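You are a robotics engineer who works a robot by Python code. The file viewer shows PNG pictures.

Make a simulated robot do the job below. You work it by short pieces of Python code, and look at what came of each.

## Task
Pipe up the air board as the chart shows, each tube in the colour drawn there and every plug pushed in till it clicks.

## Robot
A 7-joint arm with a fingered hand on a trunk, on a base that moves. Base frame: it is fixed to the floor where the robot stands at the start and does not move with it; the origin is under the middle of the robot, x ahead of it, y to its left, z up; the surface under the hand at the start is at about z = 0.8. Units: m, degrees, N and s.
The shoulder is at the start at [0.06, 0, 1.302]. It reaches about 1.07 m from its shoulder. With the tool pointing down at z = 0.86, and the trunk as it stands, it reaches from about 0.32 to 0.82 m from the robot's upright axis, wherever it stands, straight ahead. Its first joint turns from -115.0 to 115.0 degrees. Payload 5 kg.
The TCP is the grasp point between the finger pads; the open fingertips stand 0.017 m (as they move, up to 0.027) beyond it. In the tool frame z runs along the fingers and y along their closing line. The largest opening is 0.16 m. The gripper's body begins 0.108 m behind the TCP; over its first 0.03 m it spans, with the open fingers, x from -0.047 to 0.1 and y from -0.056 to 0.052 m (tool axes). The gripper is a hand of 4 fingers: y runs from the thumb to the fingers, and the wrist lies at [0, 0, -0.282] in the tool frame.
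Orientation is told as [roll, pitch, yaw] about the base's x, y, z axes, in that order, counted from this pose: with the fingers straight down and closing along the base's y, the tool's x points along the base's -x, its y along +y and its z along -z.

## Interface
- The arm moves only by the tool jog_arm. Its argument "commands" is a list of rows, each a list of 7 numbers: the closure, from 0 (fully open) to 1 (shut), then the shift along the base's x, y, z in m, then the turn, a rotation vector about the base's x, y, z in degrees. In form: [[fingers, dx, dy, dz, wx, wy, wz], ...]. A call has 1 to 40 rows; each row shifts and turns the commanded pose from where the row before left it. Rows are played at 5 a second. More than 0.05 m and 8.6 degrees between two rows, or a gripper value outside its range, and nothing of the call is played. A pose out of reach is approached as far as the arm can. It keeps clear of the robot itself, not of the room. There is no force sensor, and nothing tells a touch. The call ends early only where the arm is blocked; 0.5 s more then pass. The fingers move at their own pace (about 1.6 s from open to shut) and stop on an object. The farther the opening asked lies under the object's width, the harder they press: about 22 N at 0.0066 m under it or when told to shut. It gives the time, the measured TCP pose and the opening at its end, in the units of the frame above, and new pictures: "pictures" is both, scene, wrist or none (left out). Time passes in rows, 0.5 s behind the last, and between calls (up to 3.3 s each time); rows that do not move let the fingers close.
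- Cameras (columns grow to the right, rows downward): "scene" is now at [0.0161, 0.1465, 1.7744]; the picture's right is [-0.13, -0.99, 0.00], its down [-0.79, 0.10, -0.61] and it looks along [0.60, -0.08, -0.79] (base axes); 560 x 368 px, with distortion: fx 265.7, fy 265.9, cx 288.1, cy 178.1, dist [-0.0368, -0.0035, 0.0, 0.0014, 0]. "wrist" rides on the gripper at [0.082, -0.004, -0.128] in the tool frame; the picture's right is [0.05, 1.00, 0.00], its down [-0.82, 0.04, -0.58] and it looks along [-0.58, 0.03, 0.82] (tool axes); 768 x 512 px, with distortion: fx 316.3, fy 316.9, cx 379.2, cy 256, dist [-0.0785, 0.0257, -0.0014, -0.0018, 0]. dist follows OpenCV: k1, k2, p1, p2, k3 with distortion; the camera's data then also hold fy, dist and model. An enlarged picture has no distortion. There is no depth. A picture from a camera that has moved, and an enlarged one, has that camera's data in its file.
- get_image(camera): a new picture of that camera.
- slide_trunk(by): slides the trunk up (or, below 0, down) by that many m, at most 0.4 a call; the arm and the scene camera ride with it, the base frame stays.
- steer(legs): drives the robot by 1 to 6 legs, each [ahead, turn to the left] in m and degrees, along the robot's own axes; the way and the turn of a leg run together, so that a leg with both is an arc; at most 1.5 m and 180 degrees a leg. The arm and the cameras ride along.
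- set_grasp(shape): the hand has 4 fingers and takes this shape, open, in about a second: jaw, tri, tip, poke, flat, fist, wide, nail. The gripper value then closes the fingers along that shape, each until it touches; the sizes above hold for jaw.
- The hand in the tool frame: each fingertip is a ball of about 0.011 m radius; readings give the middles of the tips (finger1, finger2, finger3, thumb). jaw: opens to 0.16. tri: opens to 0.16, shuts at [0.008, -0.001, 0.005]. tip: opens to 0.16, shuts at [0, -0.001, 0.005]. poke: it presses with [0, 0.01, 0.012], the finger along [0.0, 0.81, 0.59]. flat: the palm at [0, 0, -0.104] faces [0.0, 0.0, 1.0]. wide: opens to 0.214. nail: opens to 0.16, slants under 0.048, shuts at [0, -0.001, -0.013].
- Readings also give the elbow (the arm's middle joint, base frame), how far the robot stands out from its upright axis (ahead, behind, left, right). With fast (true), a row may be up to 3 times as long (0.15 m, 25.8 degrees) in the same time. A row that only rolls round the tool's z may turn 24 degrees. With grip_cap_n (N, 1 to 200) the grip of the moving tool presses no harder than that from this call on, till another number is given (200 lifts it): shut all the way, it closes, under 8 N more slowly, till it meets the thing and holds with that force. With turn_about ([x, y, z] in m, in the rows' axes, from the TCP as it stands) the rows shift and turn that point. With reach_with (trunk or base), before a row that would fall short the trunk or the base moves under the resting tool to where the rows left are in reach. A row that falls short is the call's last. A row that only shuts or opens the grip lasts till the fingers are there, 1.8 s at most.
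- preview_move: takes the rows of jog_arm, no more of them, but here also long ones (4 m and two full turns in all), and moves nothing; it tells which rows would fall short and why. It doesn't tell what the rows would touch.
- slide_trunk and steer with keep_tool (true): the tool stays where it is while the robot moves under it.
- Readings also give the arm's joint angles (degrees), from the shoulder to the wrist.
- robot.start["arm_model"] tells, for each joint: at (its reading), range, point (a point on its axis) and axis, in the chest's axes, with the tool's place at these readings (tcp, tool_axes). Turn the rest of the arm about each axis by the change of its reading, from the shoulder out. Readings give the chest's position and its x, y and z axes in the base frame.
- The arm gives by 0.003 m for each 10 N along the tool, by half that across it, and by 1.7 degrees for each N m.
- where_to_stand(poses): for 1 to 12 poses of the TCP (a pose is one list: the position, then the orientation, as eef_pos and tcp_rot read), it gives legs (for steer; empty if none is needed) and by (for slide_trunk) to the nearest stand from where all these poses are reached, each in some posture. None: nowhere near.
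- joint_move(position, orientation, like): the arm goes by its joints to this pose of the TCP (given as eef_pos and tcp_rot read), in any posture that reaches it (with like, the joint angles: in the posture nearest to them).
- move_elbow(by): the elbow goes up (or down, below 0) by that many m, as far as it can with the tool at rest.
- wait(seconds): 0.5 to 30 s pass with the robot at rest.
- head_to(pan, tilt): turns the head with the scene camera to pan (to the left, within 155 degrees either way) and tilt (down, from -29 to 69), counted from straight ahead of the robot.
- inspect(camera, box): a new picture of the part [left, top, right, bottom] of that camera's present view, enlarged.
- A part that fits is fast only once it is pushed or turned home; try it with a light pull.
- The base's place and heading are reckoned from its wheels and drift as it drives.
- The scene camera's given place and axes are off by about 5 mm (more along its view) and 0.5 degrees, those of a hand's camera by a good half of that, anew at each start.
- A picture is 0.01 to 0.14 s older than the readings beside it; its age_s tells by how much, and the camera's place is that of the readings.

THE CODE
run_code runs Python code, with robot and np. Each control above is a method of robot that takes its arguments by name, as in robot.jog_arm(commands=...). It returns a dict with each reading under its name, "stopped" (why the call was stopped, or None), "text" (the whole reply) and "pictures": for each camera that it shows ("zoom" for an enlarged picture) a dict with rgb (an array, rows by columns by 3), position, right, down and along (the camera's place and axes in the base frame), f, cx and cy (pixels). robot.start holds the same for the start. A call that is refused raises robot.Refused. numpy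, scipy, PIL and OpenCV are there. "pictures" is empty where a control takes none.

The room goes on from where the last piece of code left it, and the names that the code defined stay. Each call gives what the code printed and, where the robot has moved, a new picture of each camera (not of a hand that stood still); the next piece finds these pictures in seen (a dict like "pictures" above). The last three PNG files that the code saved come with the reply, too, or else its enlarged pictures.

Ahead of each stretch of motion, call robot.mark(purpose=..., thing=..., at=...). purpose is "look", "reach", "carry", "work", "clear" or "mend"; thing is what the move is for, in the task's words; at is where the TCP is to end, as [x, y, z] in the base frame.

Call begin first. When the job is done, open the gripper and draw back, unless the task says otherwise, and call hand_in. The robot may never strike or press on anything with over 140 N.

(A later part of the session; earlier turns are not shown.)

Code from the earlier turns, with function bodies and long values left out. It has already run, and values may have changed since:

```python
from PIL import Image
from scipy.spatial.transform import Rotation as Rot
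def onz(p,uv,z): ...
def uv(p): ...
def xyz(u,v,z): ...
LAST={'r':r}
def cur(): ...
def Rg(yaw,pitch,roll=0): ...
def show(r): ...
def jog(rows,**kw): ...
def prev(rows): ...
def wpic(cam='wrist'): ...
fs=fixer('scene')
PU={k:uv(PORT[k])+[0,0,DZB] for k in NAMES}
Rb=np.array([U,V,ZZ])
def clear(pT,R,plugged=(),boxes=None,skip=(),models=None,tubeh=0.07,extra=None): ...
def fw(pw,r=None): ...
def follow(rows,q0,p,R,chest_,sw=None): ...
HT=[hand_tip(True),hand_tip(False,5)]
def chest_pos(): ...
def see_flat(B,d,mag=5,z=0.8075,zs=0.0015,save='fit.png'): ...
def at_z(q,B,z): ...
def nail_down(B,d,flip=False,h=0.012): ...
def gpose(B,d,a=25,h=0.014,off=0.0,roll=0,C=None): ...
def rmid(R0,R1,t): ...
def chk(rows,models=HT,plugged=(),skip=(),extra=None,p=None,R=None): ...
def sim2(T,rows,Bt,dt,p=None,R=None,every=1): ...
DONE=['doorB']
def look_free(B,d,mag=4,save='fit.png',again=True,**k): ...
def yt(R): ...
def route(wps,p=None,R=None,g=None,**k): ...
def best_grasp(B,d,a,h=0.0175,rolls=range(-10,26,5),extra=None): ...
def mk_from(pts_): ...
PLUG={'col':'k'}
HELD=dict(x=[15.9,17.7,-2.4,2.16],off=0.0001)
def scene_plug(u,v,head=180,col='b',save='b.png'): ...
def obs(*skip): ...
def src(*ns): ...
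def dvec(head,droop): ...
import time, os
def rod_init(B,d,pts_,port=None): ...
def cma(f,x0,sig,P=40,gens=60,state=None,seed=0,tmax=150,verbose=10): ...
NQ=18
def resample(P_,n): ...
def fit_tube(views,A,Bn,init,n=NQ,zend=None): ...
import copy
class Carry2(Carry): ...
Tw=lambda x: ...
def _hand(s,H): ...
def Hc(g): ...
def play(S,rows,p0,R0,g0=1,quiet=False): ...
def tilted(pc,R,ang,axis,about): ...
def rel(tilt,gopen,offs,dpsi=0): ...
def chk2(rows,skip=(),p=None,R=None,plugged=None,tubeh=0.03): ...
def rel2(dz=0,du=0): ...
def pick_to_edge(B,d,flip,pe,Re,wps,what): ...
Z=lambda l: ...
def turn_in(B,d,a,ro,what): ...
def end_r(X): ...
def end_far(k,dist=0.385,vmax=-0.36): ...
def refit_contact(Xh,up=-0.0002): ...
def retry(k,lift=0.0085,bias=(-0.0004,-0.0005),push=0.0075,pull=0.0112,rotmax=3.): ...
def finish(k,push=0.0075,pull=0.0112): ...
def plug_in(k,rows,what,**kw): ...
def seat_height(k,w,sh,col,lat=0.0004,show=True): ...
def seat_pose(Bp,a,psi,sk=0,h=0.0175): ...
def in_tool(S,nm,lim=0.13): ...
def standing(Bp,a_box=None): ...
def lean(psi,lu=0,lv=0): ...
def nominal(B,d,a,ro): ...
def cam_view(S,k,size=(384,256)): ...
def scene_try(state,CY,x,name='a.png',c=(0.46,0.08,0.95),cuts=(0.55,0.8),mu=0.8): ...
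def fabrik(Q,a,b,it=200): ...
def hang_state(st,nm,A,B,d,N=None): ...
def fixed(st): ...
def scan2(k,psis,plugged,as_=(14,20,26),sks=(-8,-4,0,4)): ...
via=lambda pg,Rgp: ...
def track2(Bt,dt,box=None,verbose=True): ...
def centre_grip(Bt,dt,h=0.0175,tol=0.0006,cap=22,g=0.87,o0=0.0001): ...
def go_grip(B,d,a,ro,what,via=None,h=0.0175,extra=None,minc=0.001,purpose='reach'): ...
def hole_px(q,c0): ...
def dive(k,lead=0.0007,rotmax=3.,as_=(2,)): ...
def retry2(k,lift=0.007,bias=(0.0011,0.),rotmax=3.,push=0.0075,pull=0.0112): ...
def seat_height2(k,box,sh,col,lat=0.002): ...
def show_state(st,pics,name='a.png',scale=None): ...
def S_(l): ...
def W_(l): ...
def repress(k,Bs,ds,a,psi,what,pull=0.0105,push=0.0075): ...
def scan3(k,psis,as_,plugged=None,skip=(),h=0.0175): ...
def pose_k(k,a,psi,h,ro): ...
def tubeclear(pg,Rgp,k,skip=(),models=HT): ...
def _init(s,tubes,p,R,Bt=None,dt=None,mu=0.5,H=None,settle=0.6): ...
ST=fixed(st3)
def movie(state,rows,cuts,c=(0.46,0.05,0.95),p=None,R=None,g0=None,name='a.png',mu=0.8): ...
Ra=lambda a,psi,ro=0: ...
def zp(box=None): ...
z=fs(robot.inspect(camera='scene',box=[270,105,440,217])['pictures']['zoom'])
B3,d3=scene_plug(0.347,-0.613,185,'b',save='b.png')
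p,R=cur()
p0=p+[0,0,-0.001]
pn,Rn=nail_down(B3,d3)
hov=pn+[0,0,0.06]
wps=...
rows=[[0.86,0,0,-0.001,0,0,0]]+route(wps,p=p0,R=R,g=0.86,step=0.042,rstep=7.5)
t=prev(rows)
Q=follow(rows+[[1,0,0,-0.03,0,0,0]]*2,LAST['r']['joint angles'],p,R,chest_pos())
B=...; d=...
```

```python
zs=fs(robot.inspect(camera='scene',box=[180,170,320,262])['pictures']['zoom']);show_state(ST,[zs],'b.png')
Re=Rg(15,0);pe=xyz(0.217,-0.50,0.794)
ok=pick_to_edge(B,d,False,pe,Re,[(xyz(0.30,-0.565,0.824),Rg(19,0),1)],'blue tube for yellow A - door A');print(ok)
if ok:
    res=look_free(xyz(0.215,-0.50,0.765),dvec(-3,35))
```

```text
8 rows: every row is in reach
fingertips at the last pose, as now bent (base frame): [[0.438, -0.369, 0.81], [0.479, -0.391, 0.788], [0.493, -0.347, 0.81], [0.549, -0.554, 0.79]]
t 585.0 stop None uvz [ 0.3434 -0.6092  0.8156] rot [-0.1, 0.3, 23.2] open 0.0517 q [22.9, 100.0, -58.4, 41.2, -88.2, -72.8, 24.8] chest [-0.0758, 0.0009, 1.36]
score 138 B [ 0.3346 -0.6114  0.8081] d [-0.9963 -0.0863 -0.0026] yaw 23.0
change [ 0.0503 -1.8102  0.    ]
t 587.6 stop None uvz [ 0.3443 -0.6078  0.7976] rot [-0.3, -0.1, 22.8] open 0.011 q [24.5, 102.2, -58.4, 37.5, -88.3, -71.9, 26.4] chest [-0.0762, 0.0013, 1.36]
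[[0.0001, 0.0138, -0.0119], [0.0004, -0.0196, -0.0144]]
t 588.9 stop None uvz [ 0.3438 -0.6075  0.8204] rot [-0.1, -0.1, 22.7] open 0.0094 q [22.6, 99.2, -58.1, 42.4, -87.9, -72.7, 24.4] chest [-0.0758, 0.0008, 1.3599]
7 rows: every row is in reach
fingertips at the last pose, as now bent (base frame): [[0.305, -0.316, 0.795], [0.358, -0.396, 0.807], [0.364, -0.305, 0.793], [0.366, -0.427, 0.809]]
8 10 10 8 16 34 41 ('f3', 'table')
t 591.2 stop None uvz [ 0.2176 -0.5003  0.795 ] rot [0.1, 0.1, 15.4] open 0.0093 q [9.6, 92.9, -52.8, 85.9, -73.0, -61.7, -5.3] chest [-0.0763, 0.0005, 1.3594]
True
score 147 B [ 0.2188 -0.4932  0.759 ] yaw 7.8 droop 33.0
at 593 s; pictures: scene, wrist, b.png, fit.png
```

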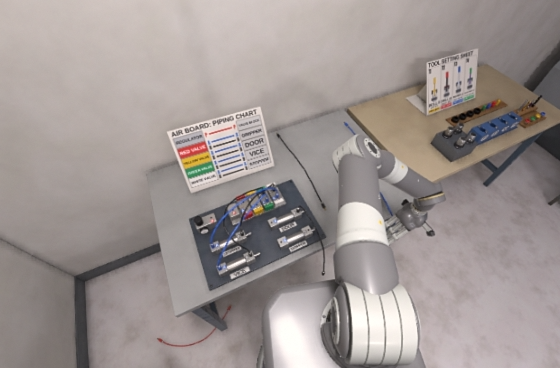

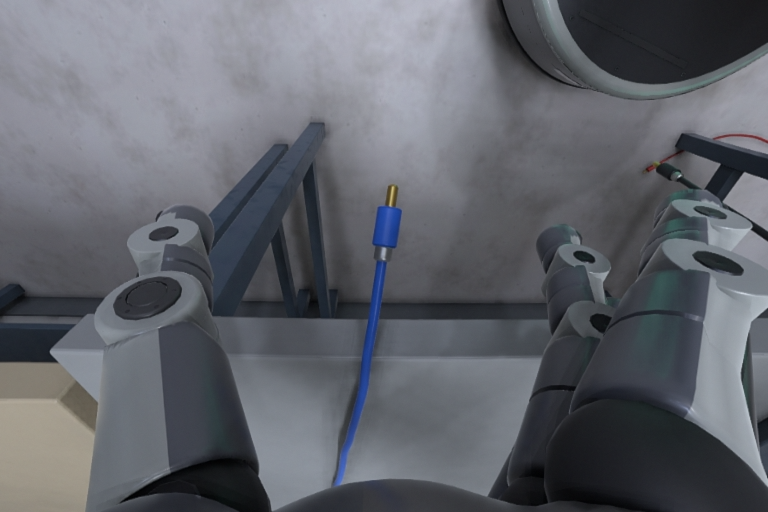

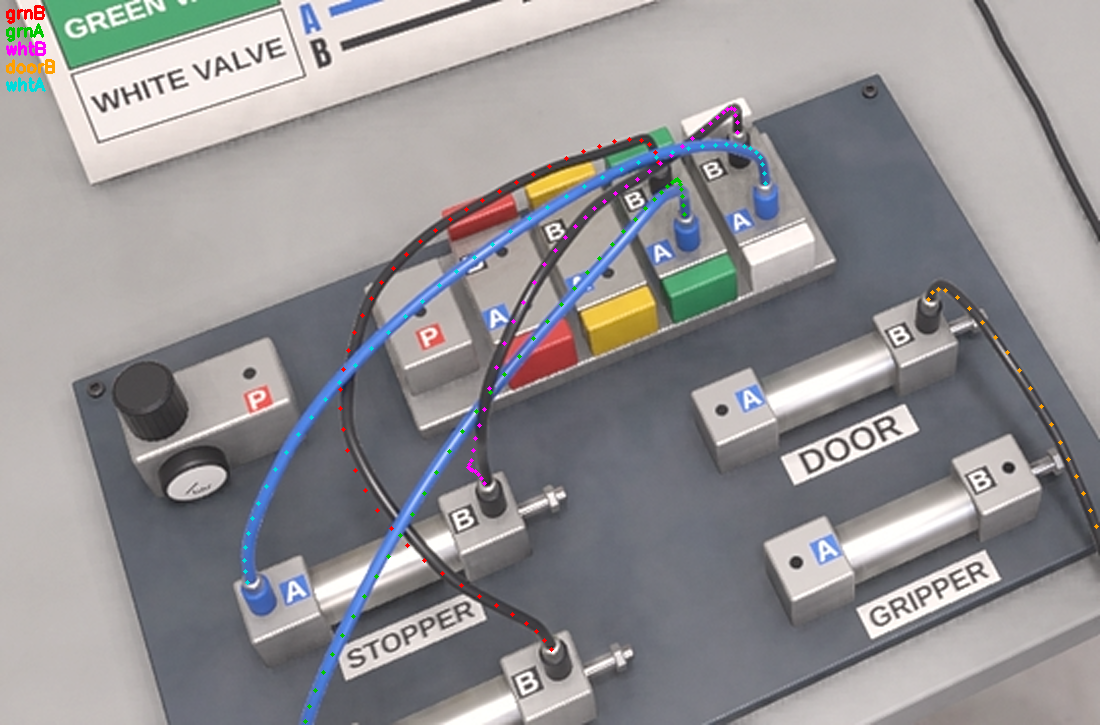

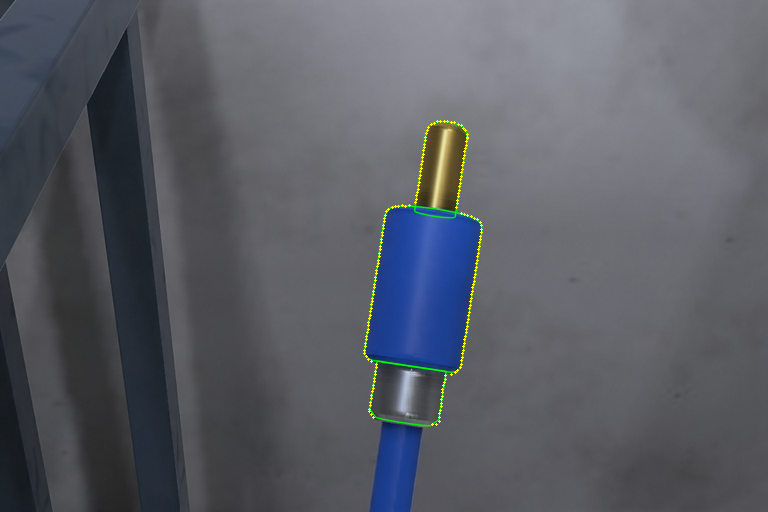

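```python
B,d=res[0],res[1]
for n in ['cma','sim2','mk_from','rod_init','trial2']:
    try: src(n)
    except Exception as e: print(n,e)
print('doorA');scan3('doorA',list(range(0,121,10)),(16,24,32),plugged=DONE)
for a in (18,22,26): best_grasp(B,d,a)
```

```text
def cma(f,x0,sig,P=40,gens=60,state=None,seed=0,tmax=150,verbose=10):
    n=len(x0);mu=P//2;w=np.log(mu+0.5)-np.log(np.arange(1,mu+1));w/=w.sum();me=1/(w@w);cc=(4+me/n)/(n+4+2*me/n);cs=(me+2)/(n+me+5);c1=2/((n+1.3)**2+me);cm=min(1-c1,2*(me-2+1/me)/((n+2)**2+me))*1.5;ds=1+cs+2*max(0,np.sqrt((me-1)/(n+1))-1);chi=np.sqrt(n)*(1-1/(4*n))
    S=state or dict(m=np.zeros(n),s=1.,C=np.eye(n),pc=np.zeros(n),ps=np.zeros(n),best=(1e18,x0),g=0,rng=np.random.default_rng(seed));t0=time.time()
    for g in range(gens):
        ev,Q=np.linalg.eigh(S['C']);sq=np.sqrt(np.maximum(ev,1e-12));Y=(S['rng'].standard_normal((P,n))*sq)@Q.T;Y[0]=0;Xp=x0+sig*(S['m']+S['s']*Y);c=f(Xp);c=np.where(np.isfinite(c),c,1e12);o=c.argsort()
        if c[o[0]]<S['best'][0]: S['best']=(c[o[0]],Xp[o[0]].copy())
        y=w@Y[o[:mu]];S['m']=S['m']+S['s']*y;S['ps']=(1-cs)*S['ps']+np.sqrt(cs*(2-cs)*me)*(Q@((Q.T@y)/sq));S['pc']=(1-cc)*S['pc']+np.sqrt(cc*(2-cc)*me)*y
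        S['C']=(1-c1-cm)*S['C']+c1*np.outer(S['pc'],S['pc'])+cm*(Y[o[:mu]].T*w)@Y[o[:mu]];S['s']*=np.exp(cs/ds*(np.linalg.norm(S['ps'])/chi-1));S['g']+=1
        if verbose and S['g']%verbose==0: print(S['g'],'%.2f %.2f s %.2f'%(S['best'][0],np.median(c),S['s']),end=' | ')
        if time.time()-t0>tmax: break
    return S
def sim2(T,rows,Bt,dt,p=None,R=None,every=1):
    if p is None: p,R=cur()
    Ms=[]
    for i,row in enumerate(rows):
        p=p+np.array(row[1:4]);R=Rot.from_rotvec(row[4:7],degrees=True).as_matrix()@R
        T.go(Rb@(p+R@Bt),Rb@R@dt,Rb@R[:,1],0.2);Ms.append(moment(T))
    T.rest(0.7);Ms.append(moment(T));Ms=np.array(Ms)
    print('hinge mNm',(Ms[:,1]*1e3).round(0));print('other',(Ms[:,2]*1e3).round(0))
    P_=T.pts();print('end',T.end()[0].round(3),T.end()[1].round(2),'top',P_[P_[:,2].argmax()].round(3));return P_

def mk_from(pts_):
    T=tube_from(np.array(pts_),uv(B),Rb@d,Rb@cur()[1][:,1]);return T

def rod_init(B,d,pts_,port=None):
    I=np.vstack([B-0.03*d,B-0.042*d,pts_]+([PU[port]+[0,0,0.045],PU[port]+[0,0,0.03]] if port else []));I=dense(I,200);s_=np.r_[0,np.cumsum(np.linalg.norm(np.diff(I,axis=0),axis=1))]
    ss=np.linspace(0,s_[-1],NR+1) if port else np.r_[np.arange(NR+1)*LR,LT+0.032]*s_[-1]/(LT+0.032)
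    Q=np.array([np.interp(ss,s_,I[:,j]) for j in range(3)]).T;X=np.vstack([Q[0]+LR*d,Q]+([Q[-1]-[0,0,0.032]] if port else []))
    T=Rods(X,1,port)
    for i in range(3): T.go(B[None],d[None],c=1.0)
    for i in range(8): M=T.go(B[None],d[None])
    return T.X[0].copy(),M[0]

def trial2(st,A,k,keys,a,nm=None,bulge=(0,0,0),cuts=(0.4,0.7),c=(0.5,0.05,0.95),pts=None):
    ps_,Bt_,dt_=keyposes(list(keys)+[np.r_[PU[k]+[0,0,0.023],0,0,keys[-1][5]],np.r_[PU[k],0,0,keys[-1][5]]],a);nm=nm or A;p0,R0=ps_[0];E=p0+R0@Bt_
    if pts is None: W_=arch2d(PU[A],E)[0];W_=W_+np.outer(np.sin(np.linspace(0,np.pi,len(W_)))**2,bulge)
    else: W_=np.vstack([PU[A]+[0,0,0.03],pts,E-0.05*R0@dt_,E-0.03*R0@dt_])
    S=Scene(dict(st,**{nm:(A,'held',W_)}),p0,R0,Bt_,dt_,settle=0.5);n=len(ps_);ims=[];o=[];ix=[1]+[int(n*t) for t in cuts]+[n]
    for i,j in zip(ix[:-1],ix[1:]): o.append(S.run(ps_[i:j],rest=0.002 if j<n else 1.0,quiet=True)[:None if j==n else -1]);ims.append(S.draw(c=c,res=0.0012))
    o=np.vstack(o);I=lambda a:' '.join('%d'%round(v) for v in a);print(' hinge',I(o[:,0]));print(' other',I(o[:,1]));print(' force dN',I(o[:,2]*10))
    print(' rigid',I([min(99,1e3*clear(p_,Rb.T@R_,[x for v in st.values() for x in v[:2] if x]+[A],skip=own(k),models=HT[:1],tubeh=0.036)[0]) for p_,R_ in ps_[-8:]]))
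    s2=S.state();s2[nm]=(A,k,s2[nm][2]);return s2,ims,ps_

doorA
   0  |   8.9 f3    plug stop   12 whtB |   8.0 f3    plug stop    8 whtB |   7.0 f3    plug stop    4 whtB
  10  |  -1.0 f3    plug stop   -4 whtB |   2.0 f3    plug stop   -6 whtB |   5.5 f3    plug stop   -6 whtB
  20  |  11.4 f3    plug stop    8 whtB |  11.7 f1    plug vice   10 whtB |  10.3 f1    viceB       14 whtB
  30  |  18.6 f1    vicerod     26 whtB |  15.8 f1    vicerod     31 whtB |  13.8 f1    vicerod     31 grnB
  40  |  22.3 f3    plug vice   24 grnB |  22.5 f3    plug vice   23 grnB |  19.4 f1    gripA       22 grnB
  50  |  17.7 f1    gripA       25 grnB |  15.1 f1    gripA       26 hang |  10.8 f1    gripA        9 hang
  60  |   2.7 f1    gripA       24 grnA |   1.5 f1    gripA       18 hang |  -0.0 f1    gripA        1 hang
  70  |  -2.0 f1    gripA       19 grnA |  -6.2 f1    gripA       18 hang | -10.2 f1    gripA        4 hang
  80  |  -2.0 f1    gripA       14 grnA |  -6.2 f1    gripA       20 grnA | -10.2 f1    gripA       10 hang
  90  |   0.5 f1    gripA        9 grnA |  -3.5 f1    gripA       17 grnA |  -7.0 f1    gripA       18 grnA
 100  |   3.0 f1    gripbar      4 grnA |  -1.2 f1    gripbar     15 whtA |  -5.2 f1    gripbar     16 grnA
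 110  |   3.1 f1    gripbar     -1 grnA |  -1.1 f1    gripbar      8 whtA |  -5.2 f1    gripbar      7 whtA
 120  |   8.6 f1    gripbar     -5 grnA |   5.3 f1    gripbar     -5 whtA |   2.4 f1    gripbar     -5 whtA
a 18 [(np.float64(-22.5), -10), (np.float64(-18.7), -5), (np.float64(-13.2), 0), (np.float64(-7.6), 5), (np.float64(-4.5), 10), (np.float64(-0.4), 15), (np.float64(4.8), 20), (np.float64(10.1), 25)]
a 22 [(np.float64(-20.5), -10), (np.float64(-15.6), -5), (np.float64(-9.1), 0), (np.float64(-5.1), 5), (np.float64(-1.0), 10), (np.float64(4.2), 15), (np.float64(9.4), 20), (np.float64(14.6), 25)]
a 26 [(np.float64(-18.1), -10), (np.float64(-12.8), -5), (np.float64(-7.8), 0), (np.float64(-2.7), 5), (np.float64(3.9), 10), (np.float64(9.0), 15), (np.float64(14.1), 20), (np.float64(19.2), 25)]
at 593 s; pictures: none, as the robot has not moved
```

```python
w=fw(wpic());print([uv(onz(w,np.array(c,float),0.803)).round(3) for c in((365,380),(350,430),(340,480))])
lay=np.array([(0.26,-0.50,0.787),(0.305,-0.507,0.803),(0.42,-0.535,0.803),(0.58,-0.57,0.803),(0.73,-0.58,0.807)])
X0=rod_init(uv(B),Rb@d,lay)[0];N=nominal(B,d,22,20);print(N['q0'].round(0))
def end_right(k,dist=0.36):
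    def f(X):
        return np.maximum(dist-np.linalg.norm(X[:,-1,:2]-PU[k][:2],axis=1),0)*700+np.maximum(X[:,-1,1]+0.3,0)*700+(np.maximum(0.37-X[:,8:,0],0)).sum(1)*300
    return f
CY=Carry2('doorA',X0,15,38,K=4,psir=(26,50),endcost=end_right('doorA'),**N);CY.wcross=0;CY.gates=()
x0=CY.line([(0.25,-0.47,0.86,0,25,0),(0.36,-0.38,0.97,0,5,15),(0.45,-0.2,1.01,0,0,30),(0.47,-0.04,0.97,0,0,38)]);print(CY.c0.round(2));CY.show(x0)
t0=time.time();Sx=cma(CY,x0,CY.sig*0.4,P=28,gens=40,tmax=200);x=Sx['best'][1];CY.show(x);print(time.time()-t0,x[-1])
```

```text
[array([ 0.318, -0.508,  0.803]), array([ 0.387, -0.521,  0.803]), array([ 0.493, -0.537,  0.803])]
[  31.  114.  -57.   12. -103. -110.   65.]
[ 0.22 -0.49  0.76 10.06 56.15  9.84]
{'rate': 1076.1, 'len': 13.8, 'joints': 17015.7, 'rigid': 0.0, 'soft': 0.0, 'hinge': 92.6, 'other': 26.5, 'hand': 0.0, 'cross': 0.0, 'end': 0.0, 'psi': 0.0}
hinge 9 15 19 20 18 14 8 1 -5 -8 -9 -9 -8 -7 -6 -5 -5 -5 -5
other -3 -4 -5 -6 -11 -18 -22 -24 -26 -23 -23 -21 -19 -15 -14 -12 -12 -12 -12
rigid 27 36 50 50 50 50 50 50 50 50 50 50 50 29 11
soft 35 35 35 35 35 35 35 35 35 35 35 32 34 35 35
tube-hand 30 31 32 33 34 36 37 37 37 35 35 35 34 33 32
tube-tube 50 50 50 50 50 50 50 50 50 50 50 50 50 50 50 50 50 50 50
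q min [  42.  118.  -66. -102. -111. -129.   78.] max [  72.  154.  -49.   -9.  -80. -106.  109.] end [  43.  154.  -66.  -98. -111. -106.   97.] psi 38 length 0.77 end [ 0.584 -0.409  0.802]
[[ 0.25 -0.47  0.86  0.   25.    0.  ]
 [ 0.36 -0.38  0.97  0.    5.   15.  ]
 [ 0.45 -0.2   1.01  0.    0.   30.  ]
 [ 0.47 -0.04  0.97  0.    0.   38.  ]]
cost 18224.7
10 250.68 781.01 s 1.23 | 20 129.37 294.55 s 0.99 | 30 70.45 119.26 s 0.79 | 40 42.83 67.35 s 0.68 | {'rate': 0.2, 'len': 14.1, 'joints': 3.2, 'rigid': 0.0, 'soft': 0.7, 'hinge': 7.2, 'other': 17.4, 'hand': 0.0, 'cross': 0.0, 'end': 0.0, 'psi': 0.0}
hinge 5 4 4 5 6 7 10 8 5 2 0 -1 -3 -4 -5 -4 -4 -4 -4
other -3 -5 -8 -10 -12 -14 -19 -20 -21 -22 -22 -22 -22 -21 -20 -17 -17 -17 -16
rigid 21 28 36 50 50 50 50 50 50 50 39 21 30 16 11
soft 35 35 35 35 35 35 35 35 33 30 -5 0 33 35 33
tube-hand 29 30 31 32 33 34 36 36 36 36 36 36 36 35 35
tube-tube 50 50 50 50 50 50 50 50 50 50 50 50 50 50 50 50 50 50 50
q min [ -44.   66.  -57.   31. -102. -102.  -36.] max [ 22. 108. -36. 121. -45. -52.  54.] end [-43.  66. -36. 121. -45. -55. -36.] psi 34 length 0.62 end [ 0.631 -0.409  0.803]
[[  0.29  -0.44   0.85  12.72  39.52  12.08]
 [  0.36  -0.35   0.9    3.35  25.9   22.14]
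 [  0.4   -0.24   0.93  -3.54  12.27  33.72]
 [  0.44  -0.12   0.9  -10.43   7.83  38.06]]
cost 42.8
25.16581702232361 34.33795806384439
at 593 s; pictures: a.png
```

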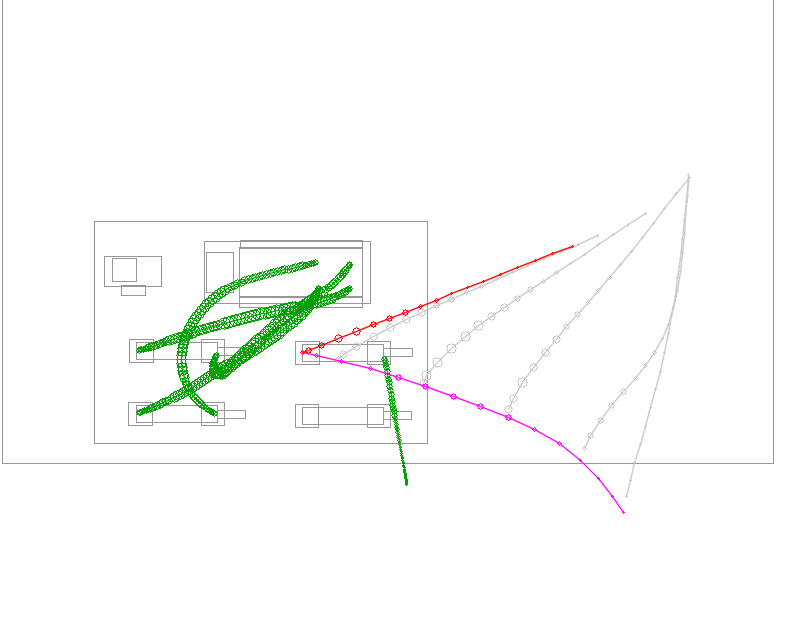

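```python
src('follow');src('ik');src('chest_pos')
p,R=cur();q0=LAST['r']['joint angles'];pg,Rgp=gpose(B,d,22,h=0.0175,roll=20)
for dz in(0,-0.05,-0.1,-0.15,-0.2):
    ch=chest_pos()+[0,0,dz];qa=follow([[1,0,0,0,0,0,0]]*3,q0,p,R,ch)[-1][:7]
    qg=follow(route([(pg,Rgp,1)]),qa,p,R,ch)[-1];print(dz,qa.round(0),qg.round(0))
print(ST['doorB'][2][-3:])
for psi,a in((0,20),(-30,20),(-60,22),(30,20),(60,22)):
    for z in(0.56,0.47):
        Bh=xyz(0.26,-0.165,z);ph,Rh=seat_pose(Bh,a,psi);c=clear(uv(ph),Rh,(),models=HT);rv=Rot.from_matrix(Rh@R.T).as_rotvec(degrees=True)
        t=robot.preview_move(commands=[[0.5,*map(float,(xyz(0.2,-0.2,0.8)-p)),0,0,0],[0.5,*map(float,ph-xyz(0.2,-0.2,0.8)),*map(float,rv)]])['text'].split('\n')[0];print(psi,a,z,'%.0f'%(c[0]*1e3),c[1:],t)
```

```text
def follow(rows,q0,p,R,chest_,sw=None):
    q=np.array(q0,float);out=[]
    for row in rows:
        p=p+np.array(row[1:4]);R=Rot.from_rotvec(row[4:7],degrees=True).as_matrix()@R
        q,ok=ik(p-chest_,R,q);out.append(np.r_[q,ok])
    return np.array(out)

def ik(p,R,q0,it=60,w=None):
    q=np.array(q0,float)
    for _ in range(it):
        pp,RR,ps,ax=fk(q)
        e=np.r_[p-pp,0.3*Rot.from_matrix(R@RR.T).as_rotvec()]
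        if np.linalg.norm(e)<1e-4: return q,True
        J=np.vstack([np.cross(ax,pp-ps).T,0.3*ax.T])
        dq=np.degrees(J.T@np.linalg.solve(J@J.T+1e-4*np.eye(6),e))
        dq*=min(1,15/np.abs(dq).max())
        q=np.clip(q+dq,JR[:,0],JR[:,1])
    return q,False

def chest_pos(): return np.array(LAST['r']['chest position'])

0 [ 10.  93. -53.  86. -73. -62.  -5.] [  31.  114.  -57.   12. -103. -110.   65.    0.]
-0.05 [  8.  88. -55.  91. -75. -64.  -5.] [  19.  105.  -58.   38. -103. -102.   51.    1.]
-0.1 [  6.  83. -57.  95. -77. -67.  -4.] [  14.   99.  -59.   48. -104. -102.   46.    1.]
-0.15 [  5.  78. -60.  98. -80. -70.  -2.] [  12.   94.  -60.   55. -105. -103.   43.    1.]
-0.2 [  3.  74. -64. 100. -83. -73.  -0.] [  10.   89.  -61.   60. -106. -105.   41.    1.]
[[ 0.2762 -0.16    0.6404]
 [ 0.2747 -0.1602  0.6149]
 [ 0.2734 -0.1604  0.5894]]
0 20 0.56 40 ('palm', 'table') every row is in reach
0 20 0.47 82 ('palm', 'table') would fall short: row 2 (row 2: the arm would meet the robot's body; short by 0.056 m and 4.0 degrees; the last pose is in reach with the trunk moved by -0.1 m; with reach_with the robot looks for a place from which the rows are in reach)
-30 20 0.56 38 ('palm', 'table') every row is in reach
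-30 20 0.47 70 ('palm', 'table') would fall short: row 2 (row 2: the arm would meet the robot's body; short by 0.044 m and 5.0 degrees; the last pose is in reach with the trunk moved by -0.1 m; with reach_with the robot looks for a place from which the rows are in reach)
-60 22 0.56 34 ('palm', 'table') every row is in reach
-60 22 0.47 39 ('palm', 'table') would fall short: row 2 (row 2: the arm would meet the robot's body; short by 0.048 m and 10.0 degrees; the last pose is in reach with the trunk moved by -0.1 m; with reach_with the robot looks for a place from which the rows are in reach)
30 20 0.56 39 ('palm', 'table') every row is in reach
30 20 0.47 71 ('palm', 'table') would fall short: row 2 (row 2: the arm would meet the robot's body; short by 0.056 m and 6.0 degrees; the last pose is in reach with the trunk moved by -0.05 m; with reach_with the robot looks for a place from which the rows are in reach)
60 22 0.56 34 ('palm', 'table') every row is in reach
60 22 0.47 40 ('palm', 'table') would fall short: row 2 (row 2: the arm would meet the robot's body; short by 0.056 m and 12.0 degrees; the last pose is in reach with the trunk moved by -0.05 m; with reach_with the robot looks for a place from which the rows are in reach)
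at 593 s; pictures: scene, wrist
```

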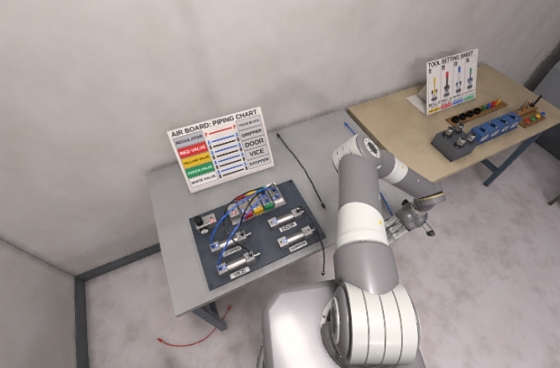

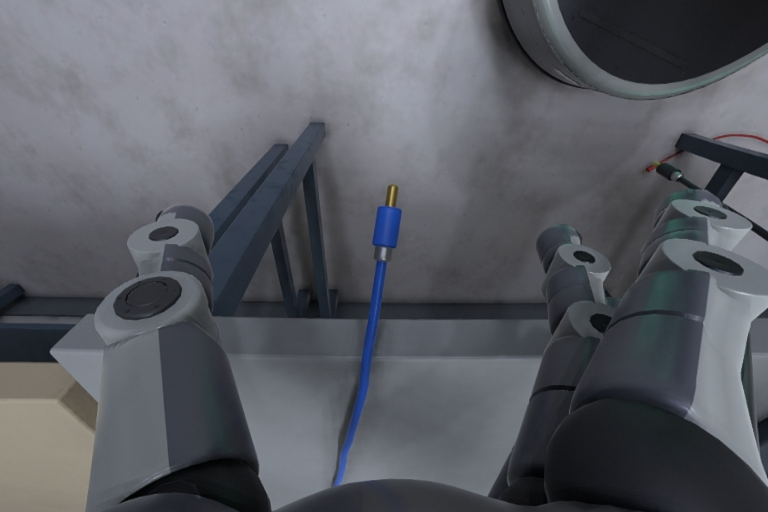

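```python
robot.mark(purpose='reach',thing='blue plug for door A, end-on',at=list(map(float,pg)))
r=robot.slide_trunk(by=-0.07,keep_tool=True);LAST['r']=r;show(r)
res=look_free(B,d,mag=5,cone=10);B,d=res[0],res[1]
g=go_grip(B,d,22,20,'blue plug for door A, end-on');print(g,HELD.get('x'),HELD.get('off'))
```

```text
t 594.7 stop None uvz [ 0.2176 -0.5016  0.7958] rot [0.1, 0.1, 15.4] open 0.1601 q [7.2, 85.9, -55.9, 92.4, -75.7, -65.5, -4.7] chest [-0.0763, 0.0002, 1.2911]
score 152 B [ 0.2183 -0.4953  0.7601] yaw 6.7 droop 30.8
9 rows: every row is in reach
fingertips at the last pose, as now bent (base frame): [[0.329, -0.3, 0.838], [0.347, -0.318, 0.795], [0.372, -0.277, 0.803], [0.4, -0.486, 0.744]]
41 39 36 32 27 19 11 6 6 ('f3', 'table')
t 599.5 stop None uvz [ 0.2326 -0.4982  0.7734] rot [20.5, 33.8, 28.7] open 0.0375 q [19.8, 103.7, -57.5, 36.3, -103.7, -106.5, 54.9] chest [-0.0763, 0.0001, 1.2911]
t 600.1 sc 118 a 23.0 skew -3.4 h 16.68 off -2.90 y -2.37 open 0.0251
t 601.0 stop None uvz [ 0.2356 -0.4994  0.7701] rot [18.2, 33.6, 30.5] open 0.0202 q [15.9, 103.2, -59.2, 41.8, -104.6, -100.7, 49.0] chest [-0.0761, 0.0006, 1.2911]
t 601.0 sc 124 a 22.6 skew 0.2 h 16.82 off 0.16 y 1.10 open 0.0202
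t 602.3 stop None uvz [ 0.2355 -0.4995  0.7699] rot [18.2, 33.6, 30.5] open 0.0108 q [15.9, 103.3, -59.2, 41.8, -104.6, -100.7, 49.0] chest [-0.0763, 0.0001, 1.2911]
t 602.3 sc 74 n [34, 44, 15] h 16.71 a 22.5 skew -1.9 y 1.76
(array([ 0.3624, -0.4041,  0.7566]), array([-0.8282, -0.1898, -0.5273])) [16.7053 22.519  -1.9023  1.7554] 0.00046366009299108447
at 602 s; pictures: scene, wrist, fit.png
```

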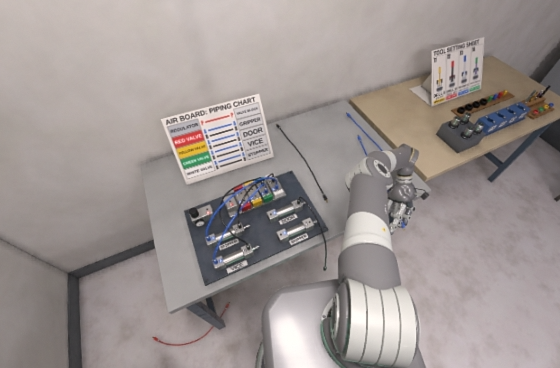

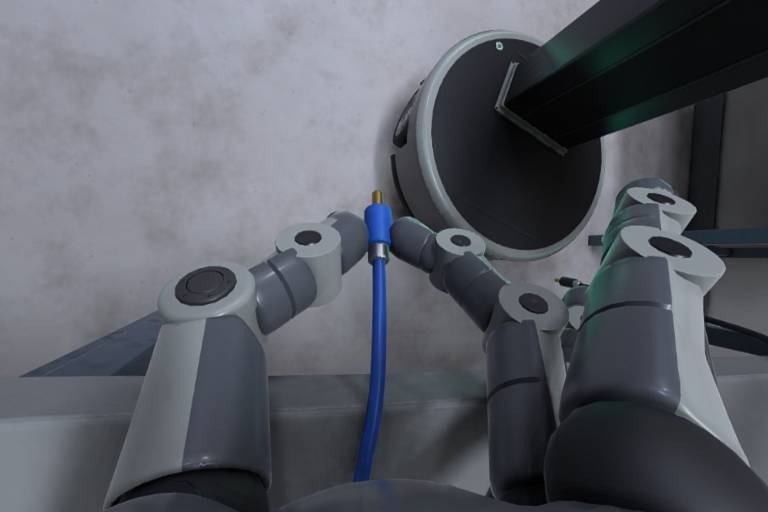

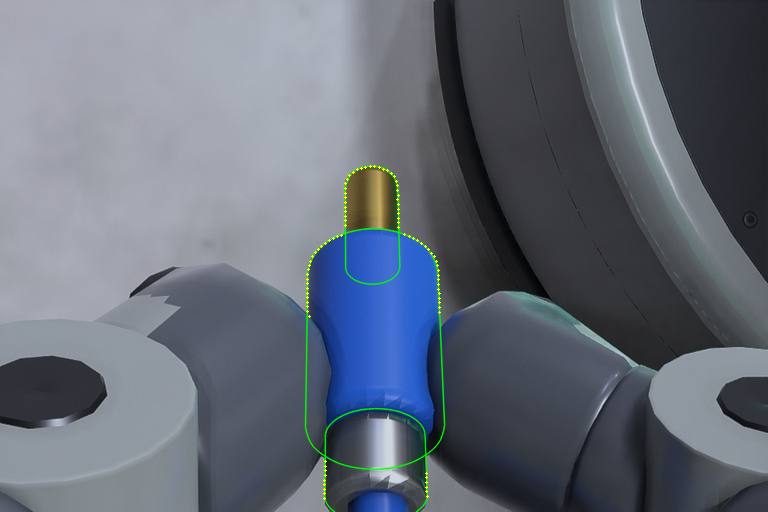

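```python
B,d=HELD['B'],HELD['d'];lay=np.array([(0.26,-0.50,0.787),(0.305,-0.507,0.803),(0.42,-0.526,0.803),(0.58,-0.55,0.803),(0.73,-0.57,0.807)])
X0=rod_init(uv(B),Rb@d,lay)[0]
CY=Carry2('doorA',X0,16,36,K=4,psir=(28,48),endcost=end_right('doorA'),wsoft=8.);CY.wcross=0;CY.gates=((10,np.array([0.44,-0.13,0.985]),0.035),)
x0=CY.line([(0.29,-0.44,0.86,12,39,12),(0.36,-0.35,0.93,3,26,22),(0.41,-0.22,0.975,-3,12,33),(0.46,-0.07,0.96,-8,6,38)])
Sx=cma(CY,x0,CY.sig*0.3,P=28,gens=90,tmax=200,verbose=30);x=Sx['best'][1];CY.show(x);rows=CY.rows(x)
P_=sim2(mk_from(lay),rows,HELD['Bt'],HELD['dt']);prev(rows);chk2(rows);chk(rows,extra=obs(),plugged=DONE)
```

```text
30 27.10 30.75 s 0.45 | 60 24.05 24.65 s 0.23 | 90 21.30 21.88 s 0.26 | {'rate': 0.1, 'len': 6.8, 'joints': 0.0, 'rigid': 0.0, 'soft': 0.0, 'hinge': 0.1, 'other': 14.2, 'hand': 0.0, 'cross': 0.0, 'end': 0.0, 'psi': 0.0}
hinge 5 3 3 3 3 3 3 2 1 -1 -1 -1 -1 -2 -3 -4 -4 -4 -4 -4
other -2 -5 -7 -9 -12 -14 -17 -19 -19 -20 -22 -22 -22 -21 -20 -20 -16 -16 -16 -16
rigid 14 14 12 29 49 50 50 50 50 50 50 50 50 43 22 11
soft 35 35 35 35 35 35 35 35 35 33 17 34 35 35 35 35
tube-hand 27 28 28 29 30 31 32 33 33 33 33 34 33 33 33 32
tube-tube 50 50 50 50 50 50 50 50 50 50 50 50 50 50 50 50 50 50 50 50
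q min [ -51.   57.  -58.   49. -103. -102.  -27.] max [ 13. 100. -43. 125. -56. -57.  43.] end [-46.  58. -43. 125. -56. -58. -27.] psi 36 length 0.63 end [ 0.641 -0.403  0.803]
[[ 0.3  -0.41  0.83  5.92 41.36 25.13]
 [ 0.36 -0.31  0.89  7.02 37.75 39.67]
 [ 0.41 -0.19  0.95 10.38 26.07 44.89]
 [ 0.45 -0.08  0.94 -6.65 17.12 42.23]]
cost 21.3
hinge mNm [ 5.  6.  6.  6.  6.  7.  4.  3.  1.  0. -0.  0.  1. -1. -3. -5. -5.]
other [ -2.  -4.  -6.  -8.  -9. -14. -17. -17. -18. -19. -20. -20. -20. -20. -19. -19. -19.]
end [ 0.625 -0.407  0.807] [ 0.35 -0.92 -0.17] top [ 0.491 -0.058  0.954]
16 rows: every row is in reach
fingertips at the last pose, as now bent (base frame): [[0.344, 0.181, 0.89], [0.439, 0.149, 0.891], [0.376, 0.225, 0.914], [0.463, 0.129, 0.892]]
 rigid 11 11 12 34 54 74 95 116 116 89 71 65 67 61 40 28 ('thumb', 'table')
10 9 10 31 51 71 79 75 67 44 30 25 38 37 32 28 ('thumb', 'table')
at 602 s; pictures: scene, wrist, a.png
```

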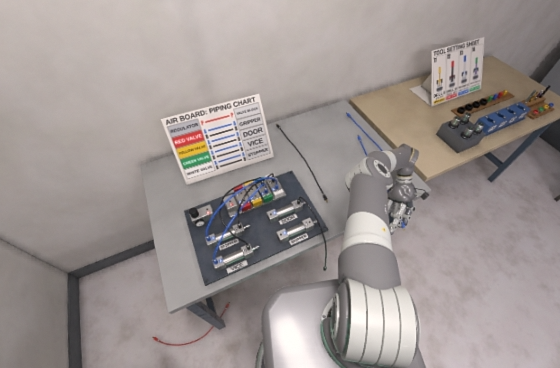

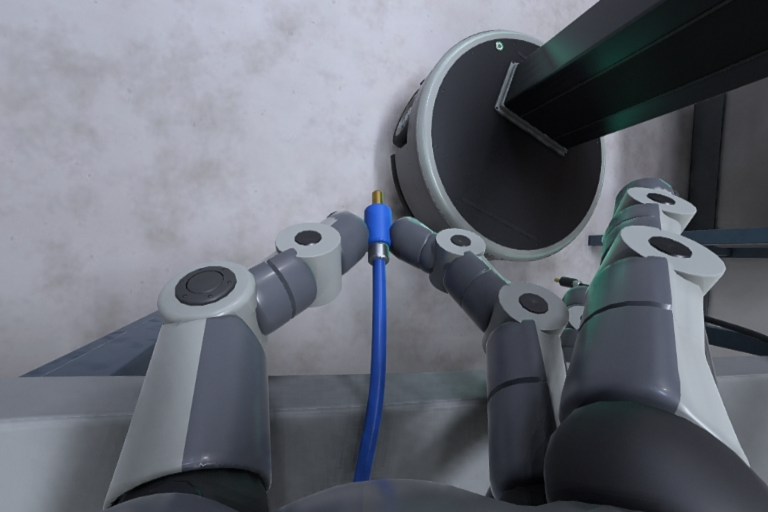

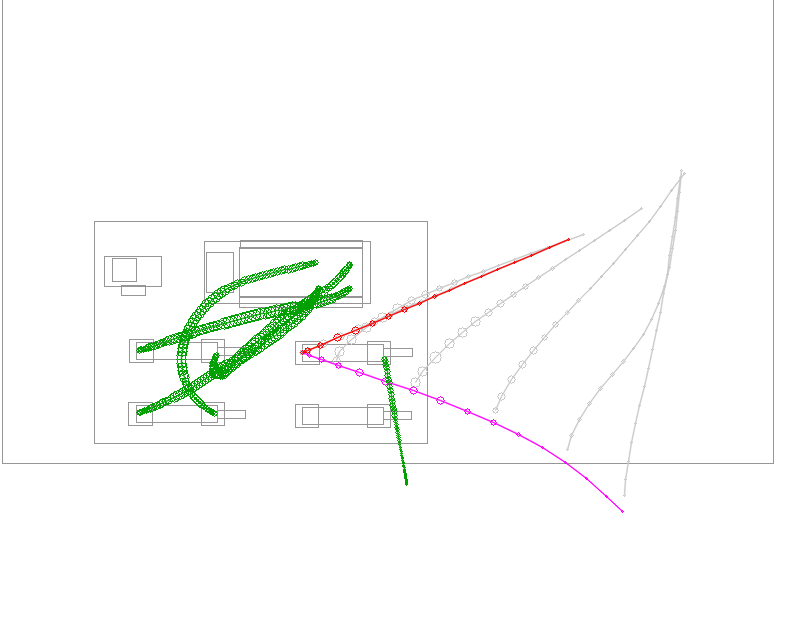

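```python
PLUG['col']='b'
ok=plug_in('doorA',rows,'blue plug into door A');print(ok,DONE)
```

```text
t 606.1 stop None uvz [ 0.4702 -0.0078  0.8935] rot [2.3, -22.9, 52.7] open 0.0109 q [-40.6, 54.9, -37.1, 124.5, -58.8, -52.9, -31.7] chest [-0.0763, 0.0015, 1.2914]
t 606.1 sc 65 n [35, 41, 16] h 16.41 a 23.4 skew -1.3 y 1.58
seen ['doorA', 'P', 'redB', 'gripA'] shift [ 0.2  -0.79 -0.21] sd [0.16 0.25 0.31] chi 1.7
tip-hole fwd 0.95 left -0.87 up 9.71 | tilt pin fwd -0.4 left 0.8 | gap 22.61
t 607.6 sc 70 n [35, 41, 15] h 16.33 a 23.6 skew -1.4 y 1.58
tip-hole fwd -0.46 left 0.14 up 3.37 | tilt pin fwd -0.5 left 0.8 | gap 16.27
t 608.5 sc 57 n [43, 14] h 16.00 a 25.4 skew -1.8 y 1.56
tip-hole fwd 0.24 left 0.28 up -3.48 | tilt pin fwd -2.4 left 0.6 | gap 9.41
t 609.6 sc 36 n [40, 8] h 15.08 a 25.5 skew -1.5 y 1.86
tip-hole fwd -0.24 left 0.49 up -12.88 | tilt pin fwd -2.1 left 0.7 | gap 0.01
t 610.6 sc 42 n [42, 11] h 16.52 a 25.3 skew -1.9 y 1.34
tip-hole fwd -0.27 left 0.29 up -14.24 | tilt pin fwd -2.5 left 0.5 | gap -1.35
pull: plug moved -1.36 mm, hand rose 0.12 mm; t 610.6
True ['doorB', 'grnB', 'viceB', 'viceA', 'whtB', 'stopB', 'whtA', 'grnA', 'stopA', 'doorA']
at 611 s; pictures: scene, wrist, fit.png
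```

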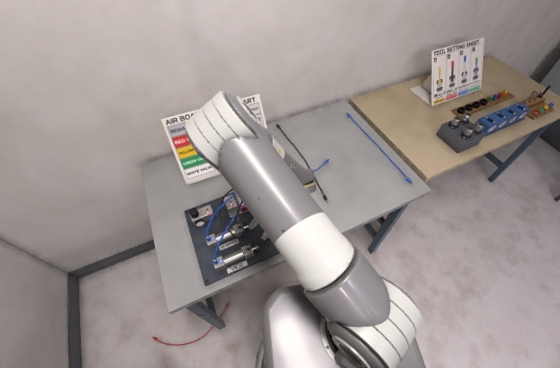

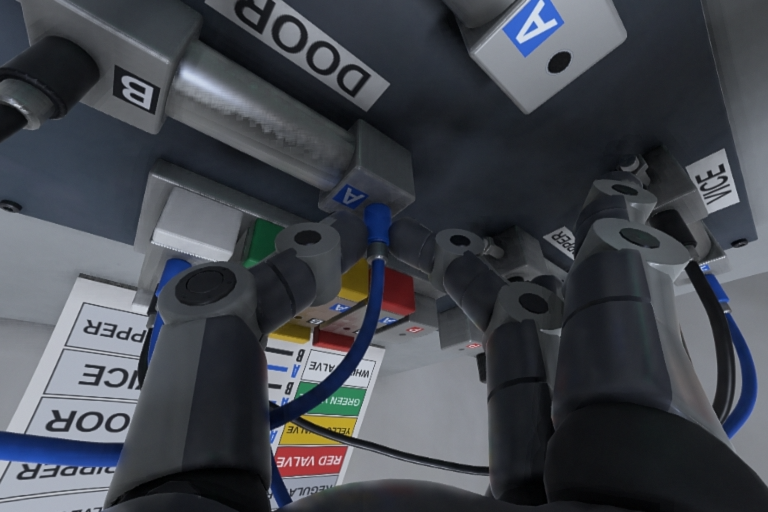

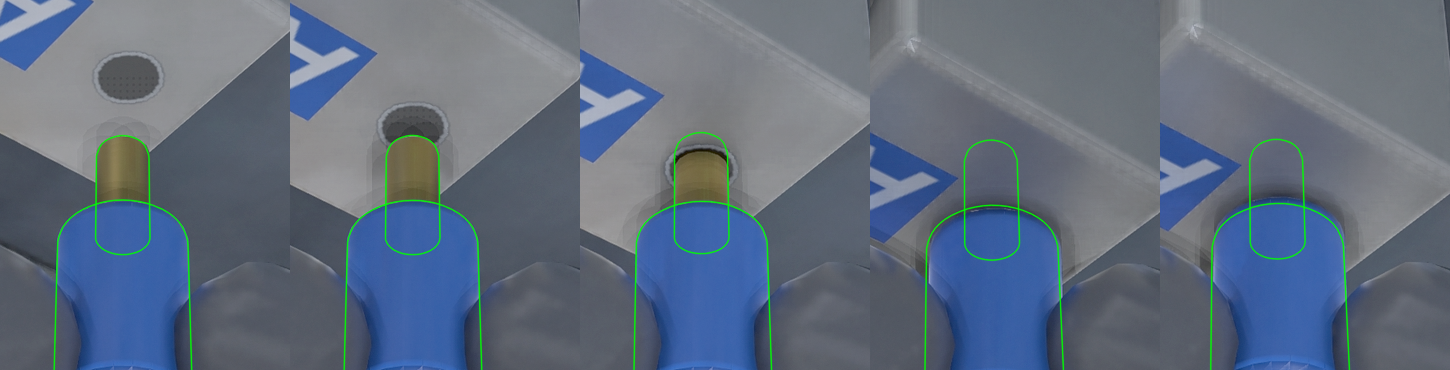

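```python
w=fw(wpic());zs=fs(robot.inspect(camera='scene',box=[260,125,370,197])['pictures']['zoom'])
Q0=resample(np.vstack([PU['doorA']+[0,0,0.03],P_[2:]]),NQ);print(Q0.round(3)[::2])
stx=dict(ST,doorA=('doorA',None,Q0));show_state({'doorA':stx['doorA'],'doorB':stx['doorB']},[zs,w])
```

```text
[[ 0.471 -0.004  0.881]
 [ 0.476 -0.017  0.932]
 [ 0.492 -0.06   0.954]
 [ 0.511 -0.109  0.944]
 [ 0.528 -0.153  0.92 ]
 [ 0.544 -0.196  0.892]
 [ 0.561 -0.239  0.865]
 [ 0.578 -0.284  0.842]
 [ 0.596 -0.331  0.824]
 [ 0.615 -0.379  0.812]]
at 611 s; pictures: a.png
```

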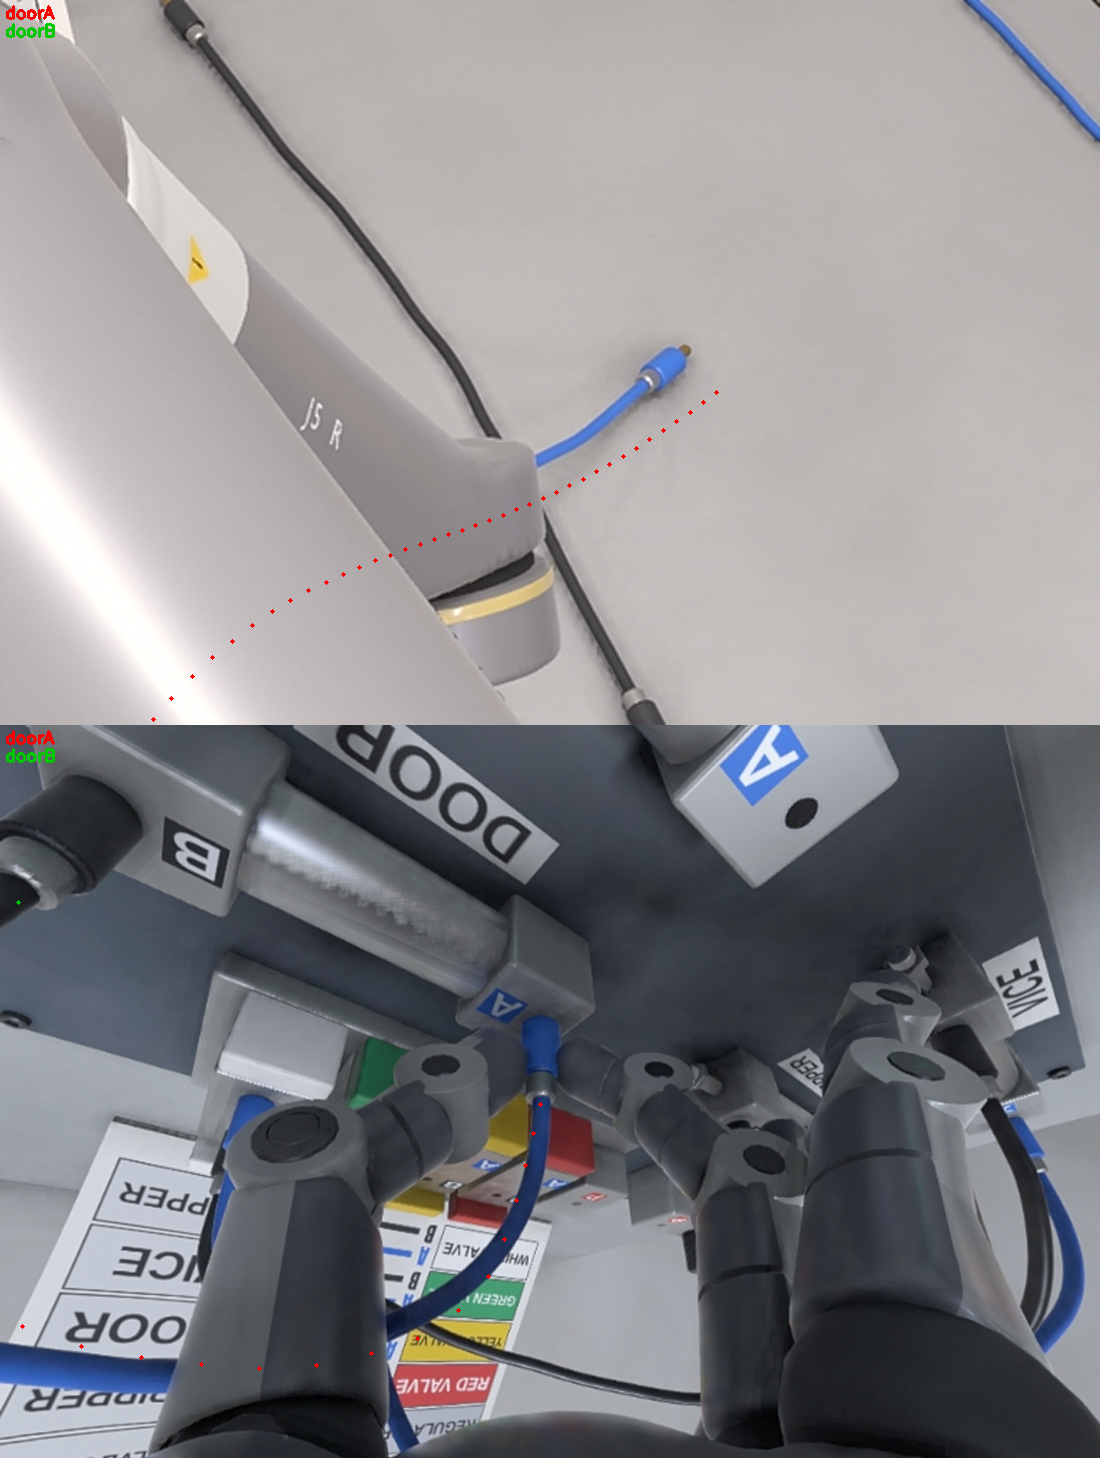

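```python
Q=fit_tube([(zs,S_([(540,460),(580,440),(620,405),(645,385)])),(w,W_([(543,1110),(535,1190),(500,1250),(450,1295),(390,1325),(170,1375),(80,1372),(5,1362)]))],'doorA',None,Q0,zend=0.808);print(Q.round(3))
stx=dict(ST,doorA=('doorA',None,Q));show_state({'doorA':stx['doorA']},[zs,w],'b.png')
if 'Hc0' not in globals(): Hc0=Hc
RING={'on':False}
def Hc(g):
    if not RING['on'] or g<=0.86: return Hc0(g)
    H=copy.deepcopy(HT[1]);e=(0.86-g)*0.088
    for f,sg in(('thumb',-1),('f2',1)): H[f][:4,1]+=sg*e*np.linspace(1,0.9,4);H[f][4:8,1]+=sg*e*np.linspace(0.9,0.55,4);H[f][8:12,1]+=sg*e*np.linspace(0.55,0,4)
    return H
```

```text
fit cost 7.1
[[ 0.471 -0.004  0.881]
 [ 0.471 -0.007  0.906]
 [ 0.474 -0.018  0.929]
 [ 0.48  -0.037  0.945]
 [ 0.488 -0.06   0.954]
 [ 0.498 -0.083  0.956]
 [ 0.507 -0.107  0.951]
 [ 0.517 -0.129  0.943]
 [ 0.527 -0.15   0.933]
 [ 0.537 -0.17   0.921]
 [ 0.547 -0.191  0.908]
 [ 0.556 -0.211  0.896]
 [ 0.566 -0.231  0.883]
 [ 0.576 -0.251  0.871]
 [ 0.586 -0.27   0.858]
 [ 0.596 -0.29   0.846]
 [ 0.608 -0.31   0.834]
 [ 0.62  -0.329  0.823]
 [ 0.632 -0.349  0.812]]
at 611 s; pictures: b.png
```

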